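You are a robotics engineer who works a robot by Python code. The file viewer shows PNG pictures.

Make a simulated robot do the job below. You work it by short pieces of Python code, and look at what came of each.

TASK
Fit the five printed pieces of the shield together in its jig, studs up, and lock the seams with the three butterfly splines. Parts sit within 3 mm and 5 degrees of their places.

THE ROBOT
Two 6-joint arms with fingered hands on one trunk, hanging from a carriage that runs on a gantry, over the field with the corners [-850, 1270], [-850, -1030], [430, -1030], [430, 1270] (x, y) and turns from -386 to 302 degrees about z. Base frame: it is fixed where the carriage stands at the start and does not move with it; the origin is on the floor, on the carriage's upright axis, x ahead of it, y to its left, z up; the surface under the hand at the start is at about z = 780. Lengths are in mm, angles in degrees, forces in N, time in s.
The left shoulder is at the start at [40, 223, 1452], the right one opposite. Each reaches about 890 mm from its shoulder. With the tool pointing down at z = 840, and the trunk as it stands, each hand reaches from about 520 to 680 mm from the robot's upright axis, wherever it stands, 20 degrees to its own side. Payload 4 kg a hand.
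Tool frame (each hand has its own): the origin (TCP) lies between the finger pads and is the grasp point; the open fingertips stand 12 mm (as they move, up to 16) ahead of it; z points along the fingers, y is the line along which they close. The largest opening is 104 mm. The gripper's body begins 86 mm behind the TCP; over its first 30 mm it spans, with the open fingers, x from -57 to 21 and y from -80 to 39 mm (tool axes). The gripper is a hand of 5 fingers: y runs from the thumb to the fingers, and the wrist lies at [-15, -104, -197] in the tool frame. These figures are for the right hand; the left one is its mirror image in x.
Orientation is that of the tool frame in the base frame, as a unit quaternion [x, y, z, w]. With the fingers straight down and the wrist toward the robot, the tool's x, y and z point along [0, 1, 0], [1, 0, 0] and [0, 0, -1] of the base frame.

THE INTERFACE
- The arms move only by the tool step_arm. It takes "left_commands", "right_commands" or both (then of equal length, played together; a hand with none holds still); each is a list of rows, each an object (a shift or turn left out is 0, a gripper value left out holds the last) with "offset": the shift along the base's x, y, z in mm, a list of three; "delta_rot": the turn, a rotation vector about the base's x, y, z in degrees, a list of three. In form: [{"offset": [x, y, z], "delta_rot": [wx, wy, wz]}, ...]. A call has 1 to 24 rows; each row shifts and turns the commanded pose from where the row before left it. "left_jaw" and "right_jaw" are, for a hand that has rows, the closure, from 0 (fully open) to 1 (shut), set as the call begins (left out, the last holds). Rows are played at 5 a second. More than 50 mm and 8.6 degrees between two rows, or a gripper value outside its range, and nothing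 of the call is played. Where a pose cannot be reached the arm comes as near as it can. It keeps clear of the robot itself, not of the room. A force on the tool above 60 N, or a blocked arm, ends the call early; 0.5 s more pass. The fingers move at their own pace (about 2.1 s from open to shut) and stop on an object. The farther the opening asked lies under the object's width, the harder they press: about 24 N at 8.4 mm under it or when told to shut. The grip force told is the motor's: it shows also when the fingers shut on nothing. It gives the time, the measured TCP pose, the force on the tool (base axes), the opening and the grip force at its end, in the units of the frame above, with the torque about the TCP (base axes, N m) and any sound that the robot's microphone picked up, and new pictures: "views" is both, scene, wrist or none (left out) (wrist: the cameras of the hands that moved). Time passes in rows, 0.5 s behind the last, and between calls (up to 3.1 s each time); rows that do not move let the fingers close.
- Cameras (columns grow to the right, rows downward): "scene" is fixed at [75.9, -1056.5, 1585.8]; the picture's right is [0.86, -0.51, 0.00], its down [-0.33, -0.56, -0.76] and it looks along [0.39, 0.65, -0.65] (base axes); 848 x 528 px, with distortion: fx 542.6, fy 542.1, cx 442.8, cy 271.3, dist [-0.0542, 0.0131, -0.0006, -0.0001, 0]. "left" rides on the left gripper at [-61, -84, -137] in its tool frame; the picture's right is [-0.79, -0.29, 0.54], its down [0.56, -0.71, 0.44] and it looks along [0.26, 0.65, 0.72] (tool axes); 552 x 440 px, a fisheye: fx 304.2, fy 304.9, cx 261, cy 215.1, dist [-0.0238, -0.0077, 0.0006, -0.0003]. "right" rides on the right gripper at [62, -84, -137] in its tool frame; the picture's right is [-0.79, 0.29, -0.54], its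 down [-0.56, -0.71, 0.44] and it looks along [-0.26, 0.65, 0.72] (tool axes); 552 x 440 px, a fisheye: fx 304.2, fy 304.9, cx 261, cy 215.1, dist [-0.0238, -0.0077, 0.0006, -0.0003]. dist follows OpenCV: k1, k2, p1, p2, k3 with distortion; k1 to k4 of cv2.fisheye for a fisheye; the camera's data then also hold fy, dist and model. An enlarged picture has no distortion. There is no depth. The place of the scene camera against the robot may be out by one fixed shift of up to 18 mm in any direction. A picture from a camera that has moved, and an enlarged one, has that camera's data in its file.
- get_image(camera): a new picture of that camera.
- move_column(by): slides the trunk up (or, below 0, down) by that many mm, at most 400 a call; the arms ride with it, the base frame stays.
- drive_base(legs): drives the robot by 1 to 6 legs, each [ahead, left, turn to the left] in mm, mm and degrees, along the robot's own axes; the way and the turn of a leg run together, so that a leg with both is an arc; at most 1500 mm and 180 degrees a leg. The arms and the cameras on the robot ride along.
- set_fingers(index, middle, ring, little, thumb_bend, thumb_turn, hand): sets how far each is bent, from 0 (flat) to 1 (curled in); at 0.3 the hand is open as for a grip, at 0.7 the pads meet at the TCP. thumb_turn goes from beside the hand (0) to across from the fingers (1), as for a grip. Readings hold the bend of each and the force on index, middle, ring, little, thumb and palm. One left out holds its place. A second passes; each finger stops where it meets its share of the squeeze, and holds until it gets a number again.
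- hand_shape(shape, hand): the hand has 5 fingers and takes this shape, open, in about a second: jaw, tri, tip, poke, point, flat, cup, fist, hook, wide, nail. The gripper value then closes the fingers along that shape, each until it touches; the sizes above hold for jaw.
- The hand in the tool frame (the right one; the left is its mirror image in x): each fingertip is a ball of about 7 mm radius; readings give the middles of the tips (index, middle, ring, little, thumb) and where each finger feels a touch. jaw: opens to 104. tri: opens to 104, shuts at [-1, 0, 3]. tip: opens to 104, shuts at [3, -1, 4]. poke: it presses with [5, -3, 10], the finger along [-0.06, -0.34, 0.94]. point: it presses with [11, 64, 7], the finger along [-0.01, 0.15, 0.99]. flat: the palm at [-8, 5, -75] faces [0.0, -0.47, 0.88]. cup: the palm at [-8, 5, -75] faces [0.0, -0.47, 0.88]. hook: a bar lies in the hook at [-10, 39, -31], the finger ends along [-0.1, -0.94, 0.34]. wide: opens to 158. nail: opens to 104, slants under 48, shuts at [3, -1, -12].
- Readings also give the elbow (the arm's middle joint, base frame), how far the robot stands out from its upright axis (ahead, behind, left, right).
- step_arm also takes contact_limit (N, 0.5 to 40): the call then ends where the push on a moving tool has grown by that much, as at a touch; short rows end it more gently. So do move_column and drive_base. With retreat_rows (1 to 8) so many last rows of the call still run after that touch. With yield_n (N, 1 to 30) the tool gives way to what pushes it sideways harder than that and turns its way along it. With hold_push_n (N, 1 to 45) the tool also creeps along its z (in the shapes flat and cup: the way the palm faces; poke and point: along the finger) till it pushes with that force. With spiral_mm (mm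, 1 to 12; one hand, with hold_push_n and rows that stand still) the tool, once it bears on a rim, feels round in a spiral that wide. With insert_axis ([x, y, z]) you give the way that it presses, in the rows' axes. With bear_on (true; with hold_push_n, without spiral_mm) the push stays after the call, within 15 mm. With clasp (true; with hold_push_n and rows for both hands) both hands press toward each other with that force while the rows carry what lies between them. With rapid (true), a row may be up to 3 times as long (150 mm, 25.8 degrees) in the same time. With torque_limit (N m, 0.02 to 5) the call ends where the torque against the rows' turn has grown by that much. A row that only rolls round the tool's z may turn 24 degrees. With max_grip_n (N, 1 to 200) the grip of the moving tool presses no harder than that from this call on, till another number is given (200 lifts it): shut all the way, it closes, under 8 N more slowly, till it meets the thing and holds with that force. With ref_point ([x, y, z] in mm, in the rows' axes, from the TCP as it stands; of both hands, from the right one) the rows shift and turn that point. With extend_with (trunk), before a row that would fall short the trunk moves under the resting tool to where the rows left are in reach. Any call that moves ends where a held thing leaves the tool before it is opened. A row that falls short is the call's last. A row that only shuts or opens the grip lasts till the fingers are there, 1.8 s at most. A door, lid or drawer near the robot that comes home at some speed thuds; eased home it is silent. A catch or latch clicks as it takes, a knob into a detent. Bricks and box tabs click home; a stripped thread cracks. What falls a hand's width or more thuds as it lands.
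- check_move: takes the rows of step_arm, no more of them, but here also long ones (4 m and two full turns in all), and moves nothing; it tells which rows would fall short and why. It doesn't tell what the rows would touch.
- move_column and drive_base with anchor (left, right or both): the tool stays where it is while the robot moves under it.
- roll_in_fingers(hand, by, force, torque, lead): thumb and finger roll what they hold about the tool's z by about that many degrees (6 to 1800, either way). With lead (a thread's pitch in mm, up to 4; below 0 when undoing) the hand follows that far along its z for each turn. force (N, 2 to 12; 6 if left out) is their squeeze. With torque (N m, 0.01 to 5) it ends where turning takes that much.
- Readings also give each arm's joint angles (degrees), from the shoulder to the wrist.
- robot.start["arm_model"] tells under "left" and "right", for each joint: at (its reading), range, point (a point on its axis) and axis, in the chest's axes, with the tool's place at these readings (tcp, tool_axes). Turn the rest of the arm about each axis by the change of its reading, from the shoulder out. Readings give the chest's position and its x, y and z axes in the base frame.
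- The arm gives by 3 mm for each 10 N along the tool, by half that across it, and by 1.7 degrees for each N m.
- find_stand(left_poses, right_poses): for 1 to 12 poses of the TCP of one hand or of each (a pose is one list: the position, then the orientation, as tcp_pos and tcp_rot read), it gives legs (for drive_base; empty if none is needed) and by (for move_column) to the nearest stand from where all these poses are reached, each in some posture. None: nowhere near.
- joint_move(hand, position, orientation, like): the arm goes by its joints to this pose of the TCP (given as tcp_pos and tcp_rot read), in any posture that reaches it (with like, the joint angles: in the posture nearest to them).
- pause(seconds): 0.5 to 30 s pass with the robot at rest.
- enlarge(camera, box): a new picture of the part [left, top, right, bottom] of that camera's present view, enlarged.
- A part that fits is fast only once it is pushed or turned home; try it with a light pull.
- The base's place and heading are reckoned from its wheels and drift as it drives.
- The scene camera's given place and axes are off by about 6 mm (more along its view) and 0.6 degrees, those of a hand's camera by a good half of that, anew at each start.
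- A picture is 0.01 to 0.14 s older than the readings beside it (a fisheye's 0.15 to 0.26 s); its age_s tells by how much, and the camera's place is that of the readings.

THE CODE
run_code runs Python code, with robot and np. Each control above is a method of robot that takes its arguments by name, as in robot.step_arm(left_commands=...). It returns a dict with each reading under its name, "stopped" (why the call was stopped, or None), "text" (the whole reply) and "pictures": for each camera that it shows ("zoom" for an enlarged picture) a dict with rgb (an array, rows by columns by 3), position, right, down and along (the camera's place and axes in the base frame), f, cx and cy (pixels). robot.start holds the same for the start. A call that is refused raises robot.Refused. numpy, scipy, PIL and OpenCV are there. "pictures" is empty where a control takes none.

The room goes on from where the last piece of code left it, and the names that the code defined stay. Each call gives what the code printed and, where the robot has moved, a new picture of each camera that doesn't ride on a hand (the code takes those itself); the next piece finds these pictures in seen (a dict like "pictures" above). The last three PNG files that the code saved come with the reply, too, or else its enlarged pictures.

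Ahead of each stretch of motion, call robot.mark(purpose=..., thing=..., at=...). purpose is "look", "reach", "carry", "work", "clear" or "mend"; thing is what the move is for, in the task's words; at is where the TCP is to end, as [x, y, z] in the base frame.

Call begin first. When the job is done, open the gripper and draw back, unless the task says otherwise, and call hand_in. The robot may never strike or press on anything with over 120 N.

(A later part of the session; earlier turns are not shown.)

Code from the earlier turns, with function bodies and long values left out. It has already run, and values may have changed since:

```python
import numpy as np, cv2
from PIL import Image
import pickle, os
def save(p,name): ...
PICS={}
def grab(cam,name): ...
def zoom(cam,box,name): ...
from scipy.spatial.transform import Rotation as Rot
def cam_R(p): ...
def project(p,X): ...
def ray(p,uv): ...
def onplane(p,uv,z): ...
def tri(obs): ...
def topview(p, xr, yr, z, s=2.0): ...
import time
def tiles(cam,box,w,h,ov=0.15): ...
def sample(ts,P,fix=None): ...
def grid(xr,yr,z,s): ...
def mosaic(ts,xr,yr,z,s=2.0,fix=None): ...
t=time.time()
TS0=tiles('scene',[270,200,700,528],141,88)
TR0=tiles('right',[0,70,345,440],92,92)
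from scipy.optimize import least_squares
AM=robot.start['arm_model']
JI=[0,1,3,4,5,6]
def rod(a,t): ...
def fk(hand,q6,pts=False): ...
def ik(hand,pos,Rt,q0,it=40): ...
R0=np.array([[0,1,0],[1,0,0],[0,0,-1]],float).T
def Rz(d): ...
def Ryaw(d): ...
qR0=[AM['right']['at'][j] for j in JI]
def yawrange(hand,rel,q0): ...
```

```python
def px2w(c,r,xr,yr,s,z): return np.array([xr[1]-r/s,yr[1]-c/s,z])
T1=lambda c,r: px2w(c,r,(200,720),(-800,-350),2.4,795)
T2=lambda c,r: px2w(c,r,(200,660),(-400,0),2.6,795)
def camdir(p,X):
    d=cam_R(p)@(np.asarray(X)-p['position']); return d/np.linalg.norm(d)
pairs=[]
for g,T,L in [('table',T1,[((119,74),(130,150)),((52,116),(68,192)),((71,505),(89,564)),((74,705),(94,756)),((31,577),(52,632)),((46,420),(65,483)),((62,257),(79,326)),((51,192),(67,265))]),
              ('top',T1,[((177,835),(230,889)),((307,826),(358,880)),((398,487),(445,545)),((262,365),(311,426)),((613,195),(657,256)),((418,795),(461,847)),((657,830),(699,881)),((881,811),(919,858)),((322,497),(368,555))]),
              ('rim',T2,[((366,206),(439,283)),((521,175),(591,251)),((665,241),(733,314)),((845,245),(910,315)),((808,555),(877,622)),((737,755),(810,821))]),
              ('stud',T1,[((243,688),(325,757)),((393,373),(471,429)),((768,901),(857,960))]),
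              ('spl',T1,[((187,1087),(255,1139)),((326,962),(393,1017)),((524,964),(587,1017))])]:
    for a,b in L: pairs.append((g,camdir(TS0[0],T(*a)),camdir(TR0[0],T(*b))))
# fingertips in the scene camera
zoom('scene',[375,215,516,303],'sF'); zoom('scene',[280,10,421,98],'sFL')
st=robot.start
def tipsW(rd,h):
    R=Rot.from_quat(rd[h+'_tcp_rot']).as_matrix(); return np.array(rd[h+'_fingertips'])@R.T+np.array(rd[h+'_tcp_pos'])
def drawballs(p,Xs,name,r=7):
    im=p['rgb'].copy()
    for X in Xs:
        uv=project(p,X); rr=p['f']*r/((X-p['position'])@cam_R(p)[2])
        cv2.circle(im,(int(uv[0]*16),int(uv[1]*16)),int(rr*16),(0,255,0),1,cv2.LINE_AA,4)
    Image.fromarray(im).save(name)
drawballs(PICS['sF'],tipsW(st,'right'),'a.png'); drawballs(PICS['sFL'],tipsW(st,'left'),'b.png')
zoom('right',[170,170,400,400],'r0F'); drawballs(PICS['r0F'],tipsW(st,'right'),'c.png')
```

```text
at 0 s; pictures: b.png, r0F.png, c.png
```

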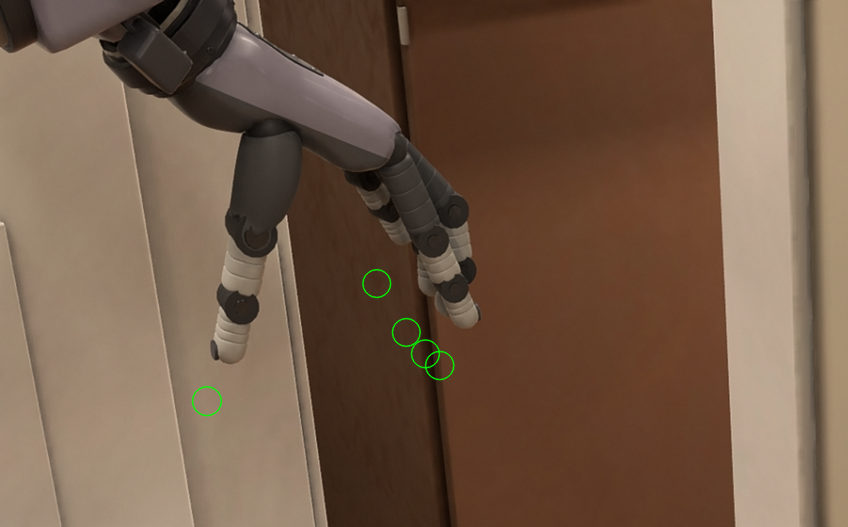

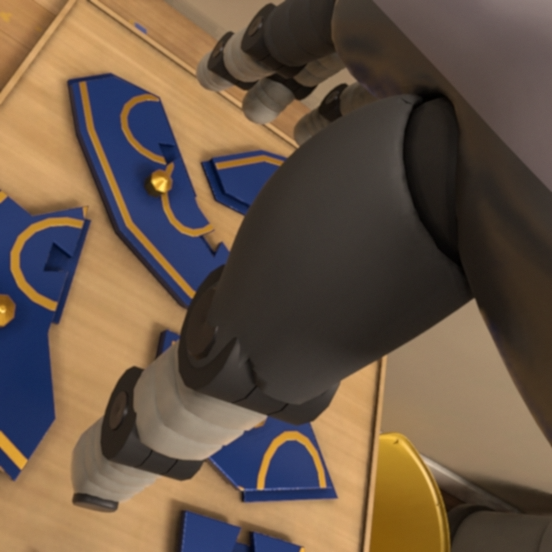

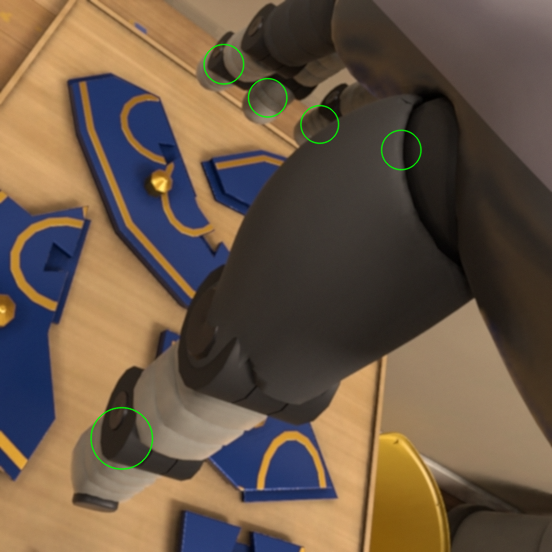

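View /workdir/runs/start0/a.png

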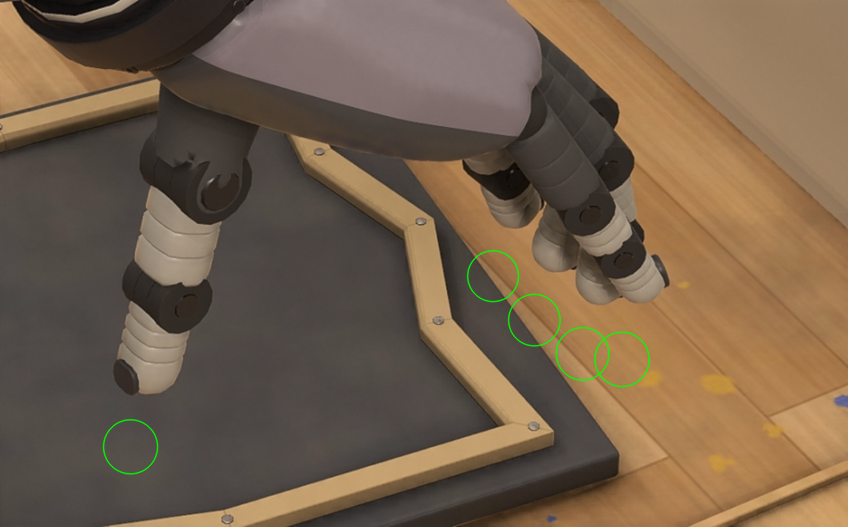

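```python
def pixdir(p,uv): return cam_R(p)@ray(p,uv)[0]
tipobs=[]
tw=tipsW(st,'right'); tl=tipsW(st,'left')
for i,uv in [(4,(149,366)),(0,(514,203)),(1,(556,248)),(2,(601,280)),(3,(642,277))]: tipobs.append(('s',tw[i],pixdir(PICS['sF'],uv)))
for i,uv in [(4,(229,348)),(0,(462,313)),(3,(400,232))]: tipobs.append(('s',tl[i],pixdir(PICS['sFL'],uv)))
for i,uv in [(4,(103,473)),(0,(215,72)),(1,(263,103))]: tipobs.append(('h',tw[i],pixdir(PICS['r0F'],uv)))
def corr(p,c):
    # c: shift in the camera's axes (mm), turn in the camera's axes (deg)
    R=cam_R(p); R2=Rot.from_rotvec(np.radians(c[3:6])).as_matrix().T@R
    return p['position']+R.T@c[:3],R2
G=['table','top','rim','stud','spl']
def res(x):
    ps,Rs=corr(TS0[0],x[:6]); ph,Rh=corr(TR0[0],x[6:12]); r=[]
    for g,a,b in pairs:
        z=x[12+G.index(g)]; da=Rs.T@a; db=Rh.T@b
        A=ps+da*(z-ps[2])/da[2]; B=ph+db*(z-ph[2])/db[2]; r+=list((A-B)[:2]/0.5)
    for c,X,d in tipobs:
        p,R=(ps,Rs) if c=='s' else (ph,Rh); Y=R@(X-p); r+=list((Y[:2]-d[:2]/d[2]*Y[2])/1.2)
    r+=list(x[:3]/12)+list(x[3:6]/0.6)+list(x[6:9]/4)+list(x[9:12]/0.4)+[(x[12]-780)/5]
    return np.array(r)
x0=np.r_[np.zeros(12),780,795,800,815,800]
s=least_squares(res,x0); np.set_printoptions(precision=2,suppress=True,linewidth=170)
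print(s.x); print(np.sqrt(np.diag(np.linalg.inv(s.jac.T@s.jac)))); print(s.fun)
CS=s.x[:6].copy(); CH=s.x[6:12].copy()
```

```text
[  0.61  19.25   9.04  -0.07  -0.39  -0.27   4.09  -4.27   5.9   -0.27  -0.37   0.1  779.19 797.77 801.68 812.49 804.3 ]
[1.49 1.39 3.7  0.08 0.09 0.07 0.78 0.65 0.77 0.1  0.11 0.06 1.63 1.43 1.66 1.38 1.45]
[ 0.22 -1.2   0.82  0.3  -0.1  -0.08  0.64  0.32 -1.24  0.37  0.    0.41 -0.39  0.51  0.74 -0.3  -0.21  0.5   0.69  1.18 -0.25  1.09 -0.61  1.44  1.31  2.6  -0.57 -3.44
  1.11 -0.85 -0.64 -1.19 -0.85 -0.89 -0.18 -0.34  0.25 -0.11 -0.11 -0.25 -0.67 -0.32 -0.3   0.04  0.84  0.59  4.85 -0.91 -2.64 -2.89  0.71  2.08 -2.33  0.05 -0.32  1.39
 -0.45 -0.16 -0.44  0.25  0.04 -0.46 -0.07 -0.78  0.72 -0.55  0.47  0.78 -0.16 -0.08  0.2   0.24 -0.1  -0.02  0.05 -0.68  0.18  0.14 -0.56  1.05  0.05  1.6   0.75 -0.12
 -0.66 -0.45  1.02 -1.07  1.48 -0.68 -0.93  0.25 -0.16]
at 0 s; pictures: none, as the robot has not moved
```

```python
def fixed(p,c):
    q=dict(p); pos,R=corr(p,c); q['position']=pos; q['right'],q['down'],q['along']=R; return q
fs=lambda p: fixed(p,CS); fh=lambda p: fixed(p,CH)
def show(ts,xr,yr,z,s,name,fix=None,step=20,polys=(),gain=1.0,gamma=1.0):
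    im=mosaic(ts,xr,yr,z,s,fix)
    im=(255*np.clip(im/255*gain,0,1)**gamma).astype(np.uint8)
    for x in range(int(np.ceil(xr[0]/step))*step,int(xr[1]),step):
        r=int(round((xr[1]-x)*s)); cv2.line(im,(0,r),(8,r),(255,255,255),1); cv2.putText(im,str(x),(10,r+4),0,0.4,(255,255,255),1,cv2.LINE_AA)
    for y in range(int(np.ceil(yr[0]/step))*step,int(yr[1]),step):
        c=int(round((yr[1]-y)*s)); cv2.line(im,(c,0),(c,8),(255,255,255),1); cv2.putText(im,str(y),(c-16,20),0,0.4,(255,255,255),1,cv2.LINE_AA)
    for P,col in polys:
        P=np.asarray(P,float); uv=np.stack([(yr[1]-P[:,1])*s,(xr[1]-P[:,0])*s],-1)
        cv2.polylines(im,[(uv*16).astype(np.int32)],True,col,1,cv2.LINE_AA,4)
    if name: Image.fromarray(im).save(name)
    return im
show(TS0,(520,670),(-780,-560),798,5,'a.png',fs,gamma=0.7)
show(TS0,(450,630),(-640,-430),798,5,'b.png',fs,gamma=0.7)
show(TS0,(330,510),(-560,-410),798,5,'c.png',fs,gamma=0.7);
```

```text
at 0 s; pictures: a.png, b.png, c.png
```

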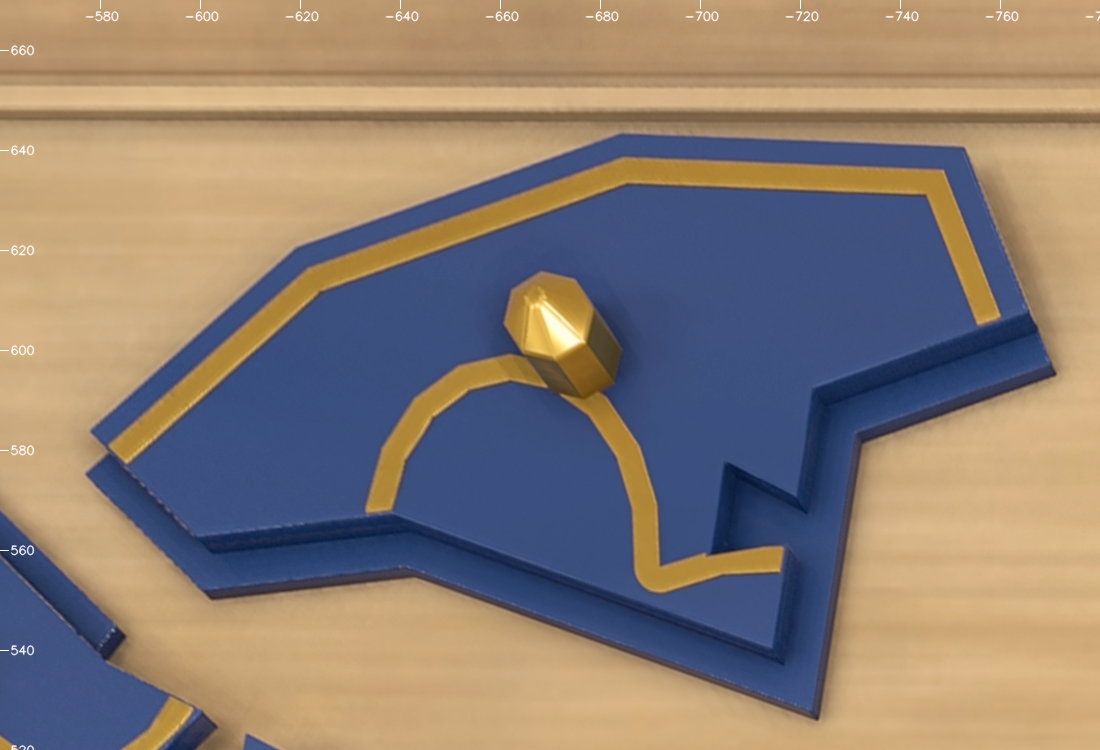

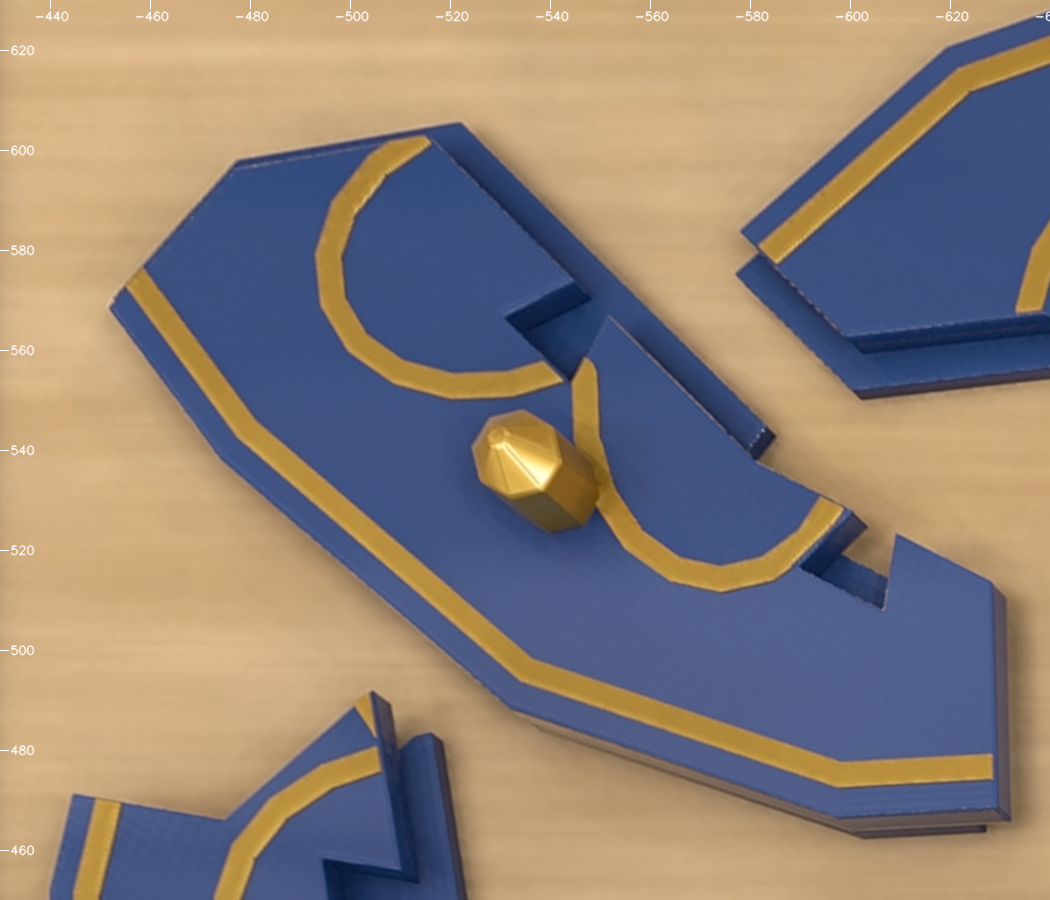

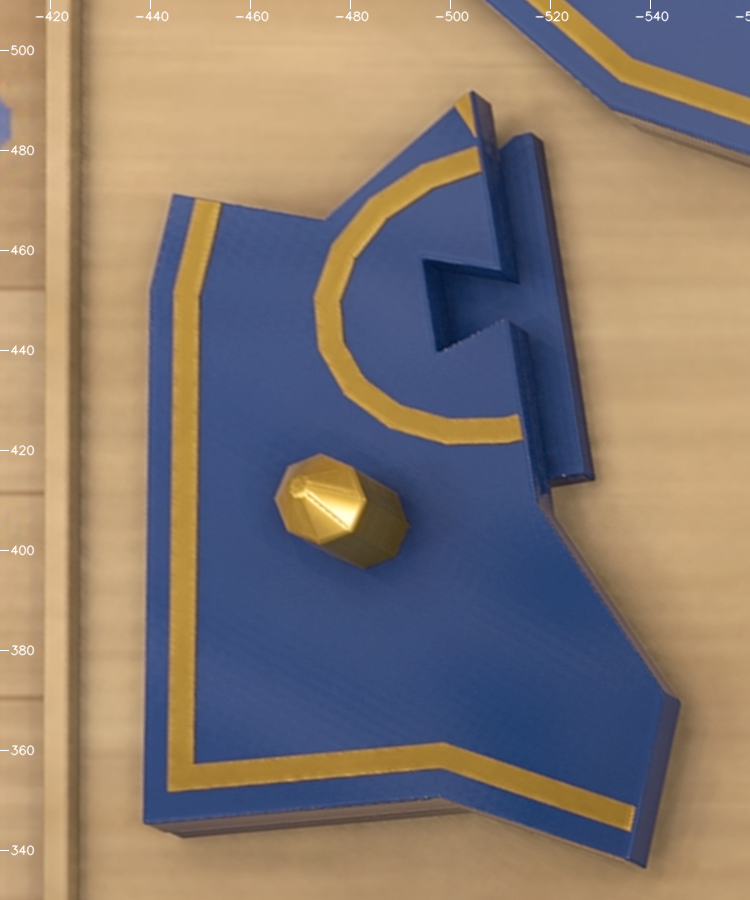

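```python
show(TS0,(360,490),(-770,-570),798,5,'a.png',fs,gamma=0.7)
show(TS0,(260,380),(-750,-620),798,7,'b.png',fs,gamma=0.7)
show(TS0,(220,340),(-620,-410),804,5,'c.png',fs,gamma=0.7);
```

```text
at 0 s; pictures: a.png, b.png, c.png
```

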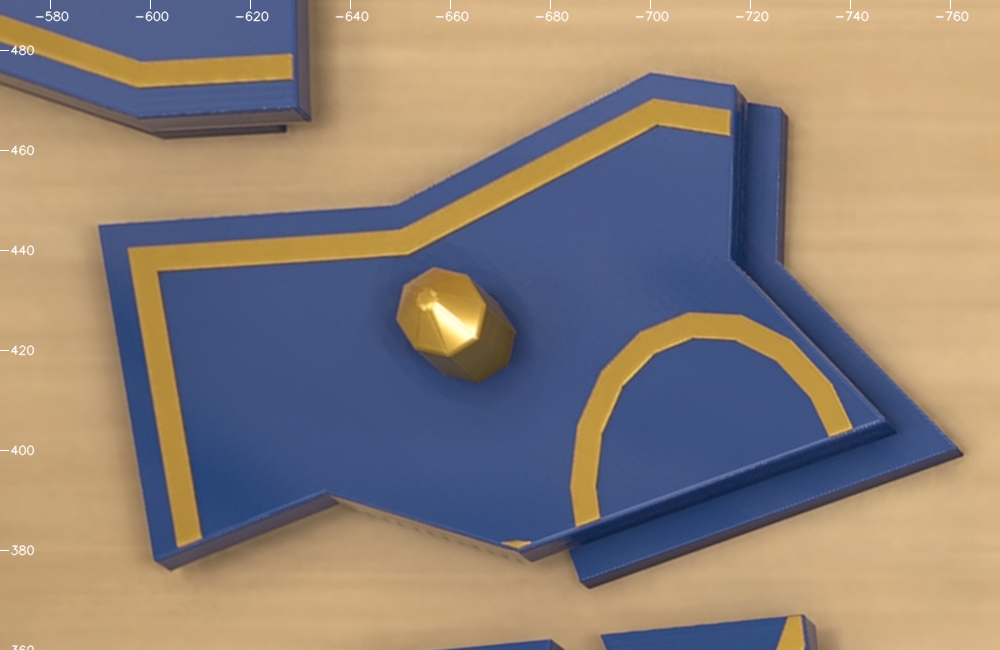

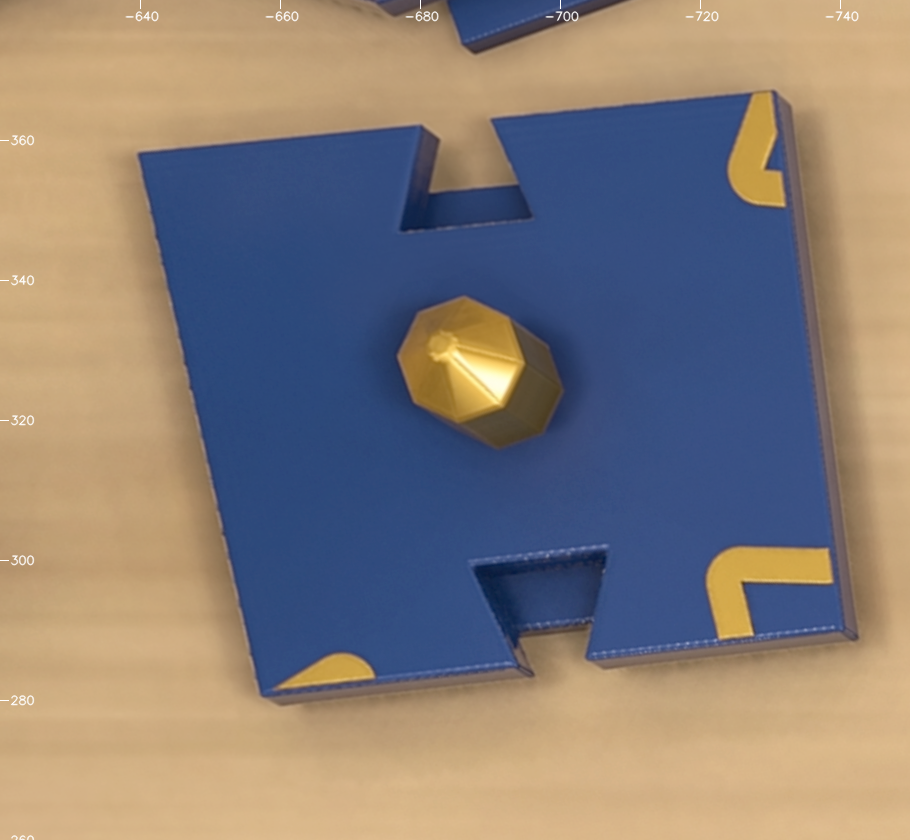

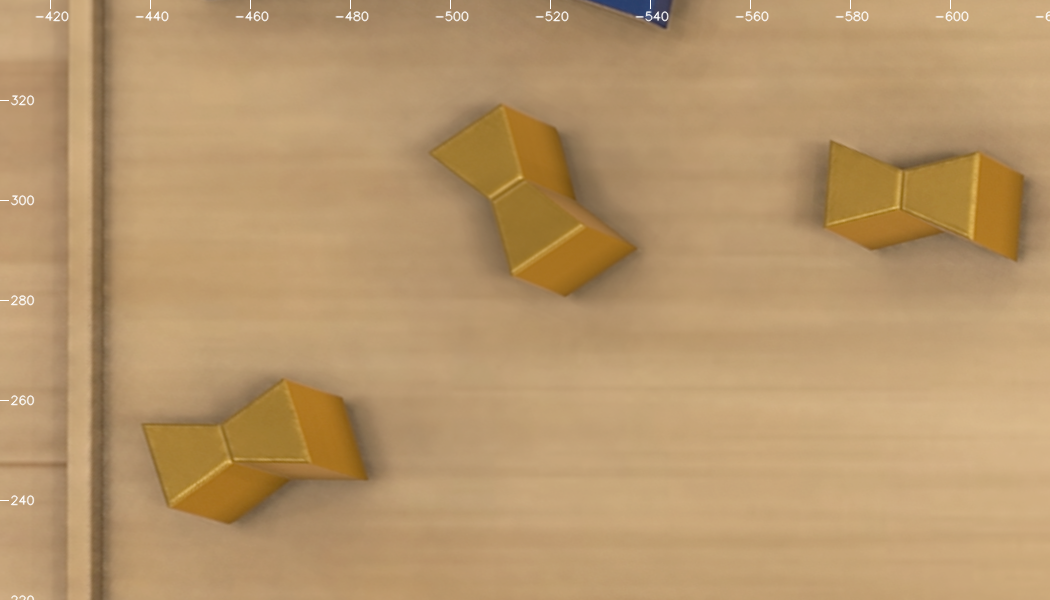

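```python
def PX(L,xr,yr,s): return np.array([[xr[1]-r/s,yr[1]-c/s] for c,r in L])
OUT={}
OUT['C']=PX([(91,431),(298,246),(620,134),(965,148),(1028,313),(815,389),(800,499),(726,462),(712,553),(786,547),(773,649),(389,513),(199,536)],(520,670),(-780,-560),5)
OUT['B']=PX([(110,305),(236,170),(428,137),(570,277),(503,316),(567,379),(609,315),(752,456),(846,507),(801,567),(882,610),(897,534),(992,582),(996,806),(838,817),(511,708),(220,456)],(450,630),(-640,-430),5)
OUT['A']=PX([(144,823),(150,290),(173,194),(326,219),(472,91),(500,270),(423,259),(437,352),(509,319),(536,497),(664,692),(630,858),(440,797)],(330,510),(-560,-410),5)
OUT['D']=PX([(99,226),(399,204),(651,73),(734,85),(731,259),(880,420),(520,551),(326,492),(154,558)],(360,490),(-770,-570),5)
OUT['E']=PX([(138,153),(421,125),(400,232),(533,218),(491,118),(774,90),(843,628),(587,657),(608,545),(470,561),(515,662),(259,693)],(260,380),(-750,-620),7)
show(TS0,(250,600),(-380,-60),801.7,3.4,'a.png',fs,gamma=0.8)
show(TR0,(250,600),(-380,-60),801.7,3.4,'b.png',fh,gamma=0.8);
```

```text
at 0 s; pictures: a.png, b.png
```

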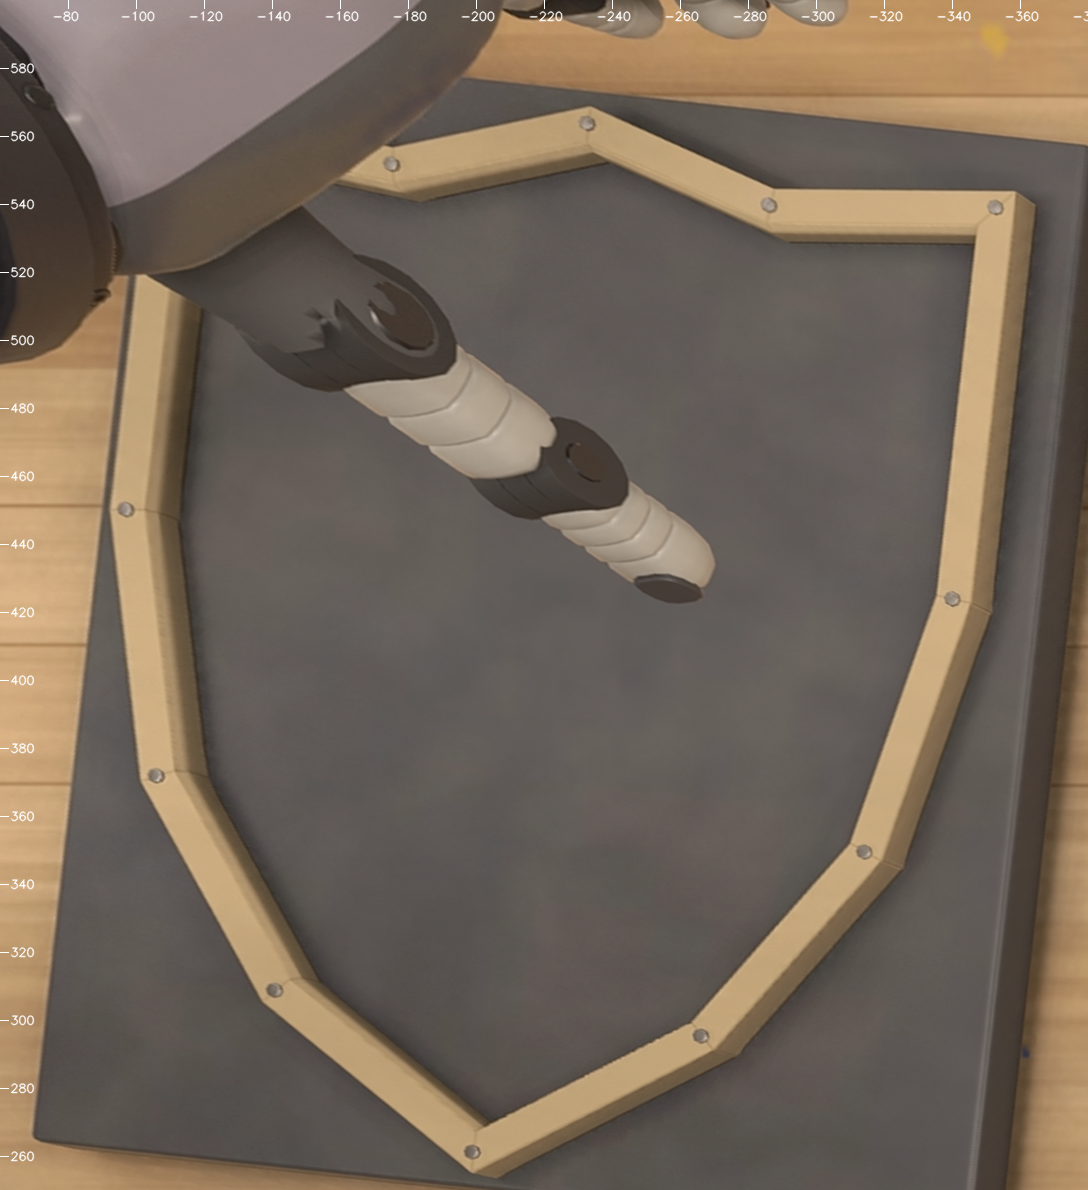

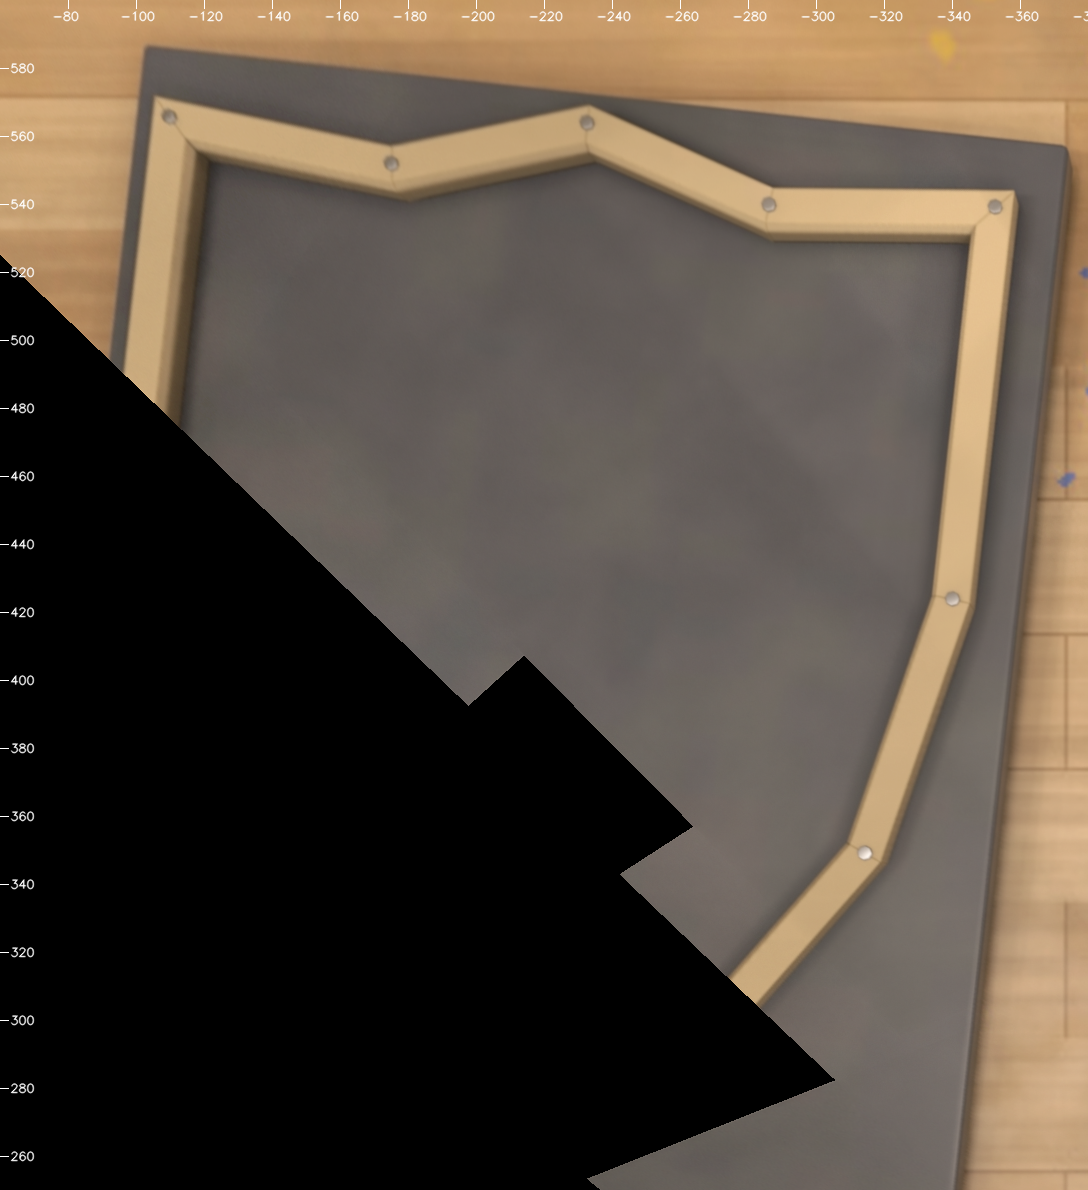

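```python
show(TS0,(425,475),(-135,-80),801.7,14,'a.png',fs,step=5,gamma=1.2)
show(TR0,(530,580),(-150,-95),801.7,14,'b.png',fh,step=5,gamma=1.2)
show(TR0,(400,450),(-365,-310),801.7,14,'c.png',fh,step=5,gamma=1.2);
```

```text
at 0 s; pictures: a.png, b.png, c.png
```

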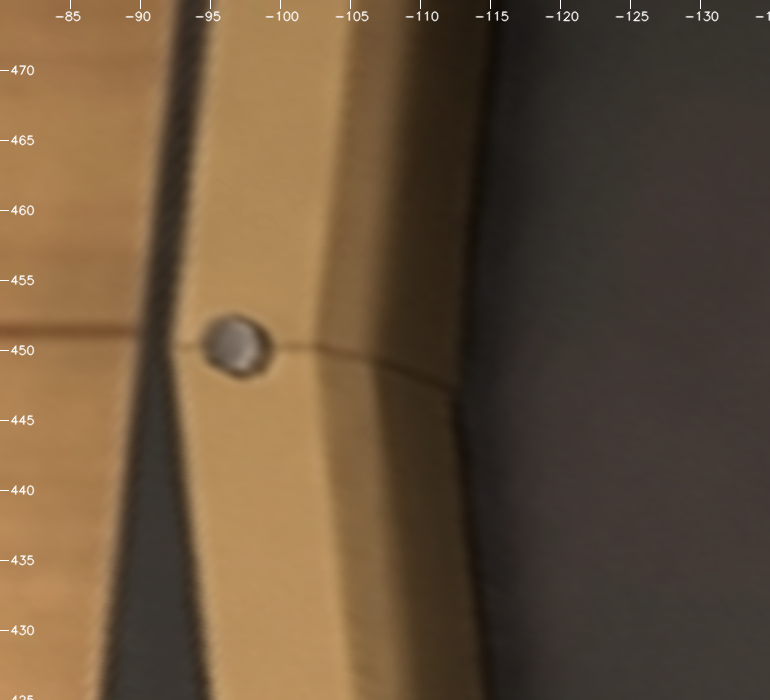

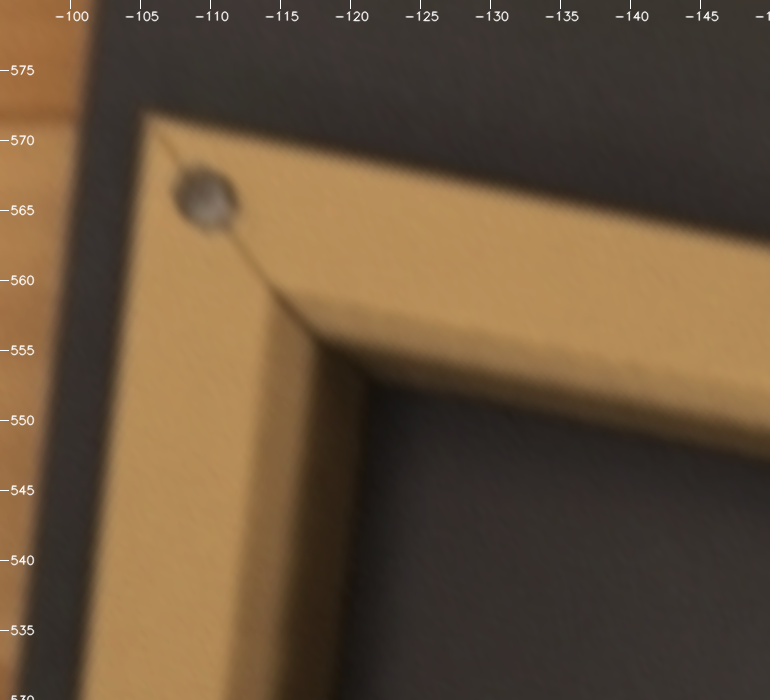

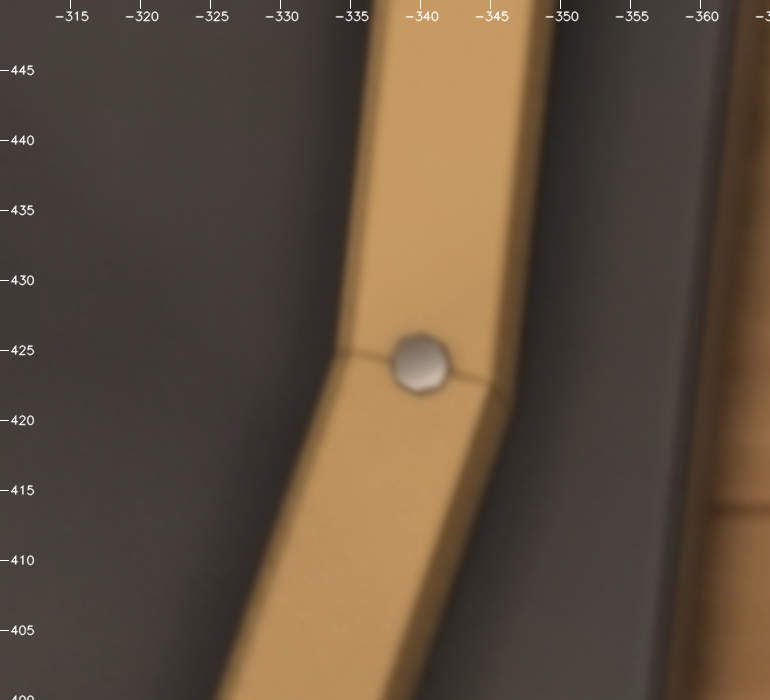

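```python
from scipy import ndimage as ndi
from matplotlib.path import Path
```

```text
Traceback (most recent call last):
  File "code16", line 3, in <module>
    from matplotlib.path import Path
ModuleNotFoundError: No module named 'matplotlib'
at 0 s; pictures: none, as the robot has not moved
```

```python
from scipy import ndimage as ndi
def sdist(poly,P):
    c=np.asarray(poly,np.float32).reshape(-1,1,2)
    return np.array([cv2.pointPolygonTest(c,(float(x),float(y)),True) for x,y in np.asarray(P)[:,:2]])
def samplef(ts,P,fix=None):
    out=np.zeros(P.shape[:-1]+(3,),np.float32); wt=np.zeros(P.shape[:-1],np.float32)
    for p in ts:
        if fix is not None: p=fix(p)
        uv=project(p,P).astype(np.float32); H,W=p['rgb'].shape[:2]
        front=((P-p['position'])@cam_R(p)[2])>0
        w=np.minimum(np.minimum(uv[...,0],W-1-uv[...,0]),np.minimum(uv[...,1],H-1-uv[...,1]))-2; w=np.clip(w,0,30)*front*(p['f']/1000)**3
        if w.max()<=0: continue
        im=np.stack([ndi.map_coordinates(p['rgb'][...,k].astype(np.float32),[uv[...,1],uv[...,0]],order=1,mode='nearest') for k in range(3)],-1)
        out+=im*w[...,None]; wt+=w
    return out/np.maximum(wt,1e-9)[...,None], wt>0
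def isgold(c): return (c[...,0]>1.9*c[...,2])&(c[...,0]>85)&(c[...,1]>1.4*c[...,2])
def isblue(c): return (c[...,2]>1.2*c[...,0])&(c[...,2]>25)
def edge_meas(ts,fix,P,N,rng=1.6,test=None,chan=None,side=1.0,Tn=None):
    # N points from the inner class to the outer one; gives the offset along N of the half-level crossing
    ds=0.1; u=np.arange(-rng-side-0.3,rng+side+0.3+1e-6,ds)
    Q=P[:,None,:]+u[None,:,None]*N[:,None,:]
    C,ok=samplef(ts,Q,fix)
    if Tn is not None:
        C=(C+samplef(ts,Q+0.4*Tn[:,None,:],fix)[0]+samplef(ts,Q-0.4*Tn[:,None,:],fix)[0])/3
    g=(C[...,0]-C[...,2]) if chan is None else chan(C)
    gs=ndi.gaussian_filter1d(g,2.0,axis=1,order=1); k=int(round(side/ds)); off=np.full(len(P),np.nan)
    if test is None: test=lambda a,b: isgold(a)&isblue(b)
    for i in range(len(P)):
        if not ok[i].all(): continue
        j=k+2+np.argmin(gs[i,k+2:-k-2])
        if j<=k+2 or j>=len(u)-k-3: continue
        a=C[i,j-k-1:j-k+2].mean(0); b=C[i,j+k-1:j+k+2].mean(0)
        if not test(a,b): continue
        ga=g[i,j-k-1:j-k+2].mean(); gb=g[i,j+k-1:j+k+2].mean()
        if ga-gb<8: continue
        f=np.clip((g[i,j-k:j+k+1]-gb)/(ga-gb),0,1); off[i]=u[j-k]+(f.sum()-0.5)*ds
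    return off
ZT=797.8
STUD0={'C':(598,-675.5),'B':(533,-541),'A':(405.5,-482.5),'D':(422.5,-664),'E':(325,-691.5)}
GOLD={}
for k,poly in OUT.items():
    xr=(poly[:,0].min()-3,poly[:,0].max()+3); yr=(poly[:,1].min()-3,poly[:,1].max()+3); s_=6
    im=mosaic(TS0,xr,yr,ZT,s_,fs).astype(np.float32); g=cv2.GaussianBlur(im[...,0]-im[...,2],(0,0),1.0)
    m=((g>25)).astype(np.uint8)
    cs,_=cv2.findContours(m,cv2.RETR_LIST,cv2.CHAIN_APPROX_NONE)
    gy,gx=np.gradient(cv2.GaussianBlur(g,(0,0),3.0)); pts=[];ns=[]
    for c in cs:
        for cc,rr in c[::9,0]:
            n=np.array([gy[rr,cc],gx[rr,cc],0]); 
            if np.linalg.norm(n)<3: continue
            pts.append([xr[1]-rr/s_,yr[1]-cc/s_,ZT]); ns.append(n/np.linalg.norm(n))
    pts=np.array(pts); ns=np.array(ns); sc=np.array(STUD0[k]); v=(sc-fs(TS0[0])['position'][:2]); v/=np.linalg.norm(v)
    keep=(sdist(poly,pts)>1.5)&(np.linalg.norm(pts[:,:2]-sc,axis=1)>12)&(np.linalg.norm(pts[:,:2]-sc-11*v,axis=1)>12)
    pts,ns=pts[keep],ns[keep]
    o=edge_meas(TS0,fs,pts,ns,Tn=np.cross(ns,[0,0,1])); ok=~np.isnan(o)
    GOLD[k]=(pts[ok]+o[ok,None]*ns[ok],ns[ok]); 
    o2=edge_meas(TR0,fh,*GOLD[k],Tn=np.cross(ns[ok],[0,0,1]))
    print(k,ok.sum(),len(ok),np.nanmean(o),'hand',np.sum(~np.isnan(o2)),np.nanmean(o2),np.nanstd(o2))
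SCR=PX([(169,117),(391,163),(587,123),(768,204),(995,207),(952,598),(864,852),(700,1036),(472,1152),(274,990),(156,775),(126,509)],(250,600),(-380,-60),3.4)
ZR=801.7
def screw_meas(ts,fix,X,rng=2.0):
    X=np.array(X,float)
    for it in range(3):
        u=np.arange(-3.4,3.41,0.1); a,b=np.meshgrid(u,u,indexing='ij'); Q=X+np.stack([a,b,0*a],-1)
        C,ok=samplef(ts,Q,fix)
        if not ok.all(): return None
        g=C[...,0]-C[...,2]; r=np.hypot(a,b); bg=np.median(g[(r>2.9)&(r<3.4)]); fg=np.median(g[r<1.3])
        ring=C[(r>2.9)&(r<3.4)]
        if bg<40 or bg-fg<0.45*bg: return None
        w=np.clip(((bg-g)/(bg-fg)-0.3)/0.4,0,1)*(r<3.3); X[:2]+=[(w*a).sum()/w.sum(),(w*b).sum()/w.sum()]
    area=w.sum()*0.01
    if not(10<area<20) or np.percentile(g[(r>2.9)&(r<3.4)],8)<0.6*bg: return None
    return X
for i,X in enumerate(SCR): print(i,X,screw_meas(TS0,fs,[*X,ZR]),screw_meas(TR0,fh,[*X,ZR]))
```

```text
C 371 371 0.03482680902327026 hand 75 -0.031546572208402776 0.843904599922317
B 409 409 0.0274112232156972 hand 364 0.05130962401956175 0.3281776858397117
A 391 391 0.0380431531945171 hand 391 -0.045515170304669846 0.16251409962172064
D 329 329 0.034093377293063866 hand 107 0.061044014168678766 0.4278648030917093
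E 53 53 0.020407034091231502 hand 13 0.24152081654622204 0.2170794812211109
0 [ 565.59 -109.71] None [ 565.81 -109.65  801.7 ]
1 [ 552.06 -175.  ] [ 551.87 -175.02  801.7 ] [ 552.06 -174.95  801.7 ]
2 [ 563.82 -232.65] [ 563.84 -232.58  801.7 ] [ 564.05 -232.54  801.7 ]
3 [ 540.   -285.88] [ 539.81 -286.01  801.7 ] [ 539.99 -285.99  801.7 ]
4 [ 539.12 -352.65] [ 539.14 -352.61  801.7 ] [ 539.34 -352.56  801.7 ]
5 [ 424.12 -340.  ] [ 423.97 -339.9   801.7 ] [ 423.99 -340.03  801.7 ]
6 [ 349.41 -314.12] [ 349.62 -313.95  801.7 ] [ 349.25 -314.27  801.7 ]
7 [ 295.29 -265.88] [ 295.45 -265.94  801.7 ] None
8 [ 261.18 -198.82] [ 261.31 -198.69  801.7 ] None
9 [ 308.82 -140.59] [ 308.91 -140.56  801.7 ] None
10 [ 372.06 -105.88] [ 372.   -105.74  801.7 ] None
11 [450.29 -97.06] [450.31 -96.83 801.7 ] None
at 0 s; pictures: none, as the robot has not moved
```

```python
def camdirs(p,X):
    d=(np.asarray(X)-p['position'])@cam_R(p).T; return d/np.linalg.norm(d,axis=-1,keepdims=True)
def hit(pos,R,d,z):
    w=d@R; return pos+w*((z-pos[2])/w[...,2])[...,None]
S0=TS0[0]
GS={k:(camdirs(fs(S0),GOLD[k][0]),GOLD[k][1]) for k in GOLD}       # scene rays of the gold edges at the start
OUTS={k:camdirs(fs(S0),np.c_[OUT[k],np.full(len(OUT[k]),ZT)]) for k in OUT}
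SCRS={}
for i,X in enumerate(SCR):
    m=screw_meas(TS0,fs,[*X,ZR])
    if m is not None: SCRS[i]=camdirs(fs(S0),m)
def meas_view(ts,fix,keys):
    v={'p':ts[0],'gold':{},'scr':{}}
    for k in keys:
        P,N=GOLD[k]; o=edge_meas(ts,fix,P,N,Tn=np.cross(N,[0,0,1])); ok=np.where(~np.isnan(o))[0]
        if len(ok)>5: v['gold'][k]=(ok,camdirs(fix(ts[0]),P[ok]+o[ok,None]*N[ok]))
    for i,X in enumerate(SCR):
        m=screw_meas(ts,fix,[*X,ZR])
        if m is not None: v['scr'][i]=camdirs(fix(ts[0]),m)
    return v
V0=meas_view(TR0,fh,'ABCDE')
def res2(x):
    ps,Rs=corr(S0,x[:6]); ph,Rh=corr(TR0[0],x[6:12]); zt,zr,z0=x[12:15]; r=[]
    for k,(ok,d) in V0['gold'].items():
        A=hit(ps,Rs,GS[k][0][ok],zt); B=hit(ph,Rh,d,zt); r+=list(((A-B)*GS[k][1][ok]).sum(1)/0.3)
    S={i:hit(ps,Rs,d,zr) for i,d in SCRS.items()}
    for i,d in V0['scr'].items():
        B=hit(ph,Rh,d,zr)
        if i in S: r+=list((S[i]-B)[:2]/0.08)
        else: S[i]=B
    ax=S[2]-S[8]; ax/=np.linalg.norm(ax); lat=np.cross([0,0,1],ax)
    for a,b in [(0,4),(1,3),(11,5),(10,6),(9,7)]:
        r+=[(S[a]-S[b])@ax/0.12,((S[a]+S[b])/2-S[2])@lat/0.1]
    r+=[(S[0]-S[11])@lat/0.12,(S[4]-S[5])@lat/0.12]
    for g,a,b in pairs:
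        if g=='table': r+=list((hit(ps,Rs,a,z0)-hit(ph,Rh,b,z0))[:2]/0.5)
    for c,X,d in tipobs:
        p,R=(ps,Rs) if c=='s' else (ph,Rh); Y=R@(X-p); r+=list((Y[:2]-d[:2]/d[2]*Y[2])/1.2)
    r+=list(x[:3]/12)+list(x[3:6]/0.6)+list(x[6:9]/4)+list(x[9:12]/0.4)+[(z0-780)/5]
    return np.array(r)
s=least_squares(res2,np.r_[CS,CH,ZT,ZR,779],loss='soft_l1')
print(s.x); print(np.sqrt(np.diag(np.linalg.inv(s.jac.T@s.jac)))); print(np.std(s.fun[:900])*0.3); print(s.fun[-75:])
```

```text
[ -3.04  17.69   2.24  -0.16  -0.14  -0.48   2.82  -3.57   4.68  -0.11  -0.     0.07 796.54 800.51 778.09]
[1.02 0.62 2.28 0.02 0.04 0.04 0.76 0.58 0.68 0.04 0.04 0.04 1.31 1.31 1.38]
0.08816846856175327
[ 0.56 -0.27  0.49  0.18  0.51  0.36  0.33  0.76 -0.07 -0.61  0.73 -0.28 -0.14  0.32 -0.09  0.33  0.3  -0.51 -0.57 -0.66 -0.16 -0.03  0.54  0.83  0.41 -0.39  1.1   0.86
  0.14 -0.39  0.49 -0.46 -1.13 -0.13  0.33  0.27 -0.02  0.77  1.09  0.08 -0.02  0.16 -0.22 -0.05 -0.39 -0.4   0.35 -0.17  0.12  1.24 -0.02 -0.58  0.08  0.19 -0.12 -0.21
  0.52 -1.44  0.16  0.06 -0.71  0.93 -0.25  1.47  0.19 -0.27 -0.24 -0.8   0.7  -0.89  1.17 -0.29 -0.01  0.17 -0.38]
at 0 s; pictures: none, as the robot has not moved
```

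```python
CS=s.x[:6].copy(); CH=s.x[6:12].copy(); ZT,ZR,Z0=s.x[12:15]
def update_geo():
    global SCR
    ps,Rs=corr(S0,CS)
    for k in GS: GOLD[k]=(hit(ps,Rs,GS[k][0],ZT),GS[k][1]); OUT[k]=hit(ps,Rs,OUTS[k],ZT)[:,:2]
    SCR=np.array([hit(ps,Rs,SCRS[i],ZR)[:2] if i in SCRS else hit(*corr(TR0[0],CH),V0['scr'][i],ZR)[:2] for i in range(12)])
update_geo()
def offset_poly(P,d):
    # clockwise seen from above; d>0 outward
    P=np.asarray(P); e=np.roll(P,-1,0)-P; e/=np.linalg.norm(e,axis=1,keepdims=True); n=np.stack([-e[:,1],e[:,0]],-1); n0=np.roll(n,1,0)
    return P+d*(n+n0)/(1+(n*n0).sum(1))[:,None]
def R2(d): t=np.radians(d); return np.array([[np.cos(t),-np.sin(t)],[np.sin(t),np.cos(t)]])
def centroid(P):
    x,y=P.T; c=x*np.roll(y,-1)-np.roll(x,-1)*y; return np.array([((x+np.roll(x,-1))*c).sum(),((y+np.roll(y,-1))*c).sum()])/(3*c.sum()),c.sum()/2
for k in OUT: print(k,centroid(OUT[k]),STUD0[k])
# stud centres: fit on the pictures further below; first the layout
CEN={k:centroid(OUT[k])[0] for k in OUT}
def place(k,P,t): return (np.asarray(P)[:,:2]-CEN[k])@R2(t[2]).T+t[:2]
RIMS={'C':[(0,1,5,6),(1,2,6,7),(2,3,7,8),(3,4,8,9)],'B':[(13,14,8,9),(14,15,9,10),(15,16,10,11),(16,0,11,0)],
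      'A':[(0,1,4,5),(1,2,5,6),(11,12,2,3),(12,0,3,4)],'D':[(8,0,11,0),(0,1,0,1),(1,2,1,2),(2,3,2,3)]}
SEAMS=[('C',4,5,'B',12,13),('C',5,6,'B',11,12),('C',9,10,'B',7,8),('C',10,11,'E',11,0),('C',11,12,'A',3,4),('C',12,0,'A',2,3),
       ('B',0,1,'D',7,8),('B',1,2,'D',6,7),('D',3,4,'A',10,11),('D',4,5,'A',9,10),('D',5,6,'E',5,6)]
def kabsch2(A,B):
    a=A-A.mean(0); b=B-B.mean(0); th=np.degrees(np.arctan2((a[:,0]*b[:,1]-a[:,1]*b[:,0]).sum(),(a*b).sum())); return th
J=offset_poly(SCR,-8.3); T0={}
for k,(a,b) in {'C':([1,2,3],[6,7,8]),'B':([14,15,16],[9,10,11]),'A':([12,0,1],[3,4,5]),'D':([0,1,2],[0,1,2])}.items():
    th=kabsch2(OUT[k][a],J[b]); T0[k]=np.r_[J[b].mean(0)-R2(th)@(OUT[k][a].mean(0)-CEN[k]),th]
    print(k,T0[k],place(k,OUT[k][a],T0[k])-J[b])
def render_layout(T,name,xr=(250,600),yr=(-380,-60),s=3.2):
    im=np.full((int((xr[1]-xr[0])*s),int((yr[1]-yr[0])*s),3),70,np.uint8)
    for k,t in T.items():
        Q=grid(xr,yr,ZT,s); Q[...,:2]=(Q[...,:2]-t[:2])@R2(t[2])+CEN[k]; src=sample(TS0,Q,fs)
        P=place(k,OUT[k],t); uv=np.stack([(yr[1]-P[:,1])*s,(xr[1]-P[:,0])*s],-1)
        m=np.zeros(im.shape[:2],np.uint8); cv2.fillPoly(m,[(uv*16).astype(np.int32)],1,8,4); im[m>0]=src[m>0]
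        for i,u in enumerate(uv): cv2.putText(im,str(i),tuple((u*0.93+0.07*uv.mean(0)).astype(int)),0,0.4,(255,255,255),1)
    P=offset_poly(SCR,-7.4); uv=np.stack([(yr[1]-P[:,1])*s,(xr[1]-P[:,0])*s],-1); cv2.polylines(im,[(uv*16).astype(np.int32)],True,(255,200,120),1,cv2.LINE_AA,4)
    Image.fromarray(im).save(name)
render_layout(T0,'a.png')
```

```text
C (array([ 602.04, -677.24]), np.float64(-11084.318296961981)) (598, -675.5)
B (array([ 533.55, -541.9 ]), np.float64(-11985.073191180083)) (533, -541)
A (array([ 404.7 , -484.15]), np.float64(-10538.74355959479)) (405.5, -482.5)
D (array([ 423.22, -666.47]), np.float64(-9427.135602641501)) (422.5, -664)
E (array([ 325.07, -693.97]), np.float64(-6480.223860114595)) (325, -691.5)
C [ 345.72 -247.44 -150.59] [[-0.07  0.01]
 [ 0.37 -0.5 ]
 [-0.29  0.49]]
B [ 400.8  -149.77  -42.46] [[-0.22 -0.13]
 [-0.27  0.08]
 [ 0.48  0.05]]
A [ 478.69 -293.84  174.45] [[ 0.24  0.16]
 [ 0.25 -0.08]
 [-0.49 -0.08]]
D [ 514.79 -182.2   -15.78] [[ 0.01  0.57]
 [ 0.11 -0.61]
 [-0.12  0.05]]
at 0 s; pictures: a.png
```

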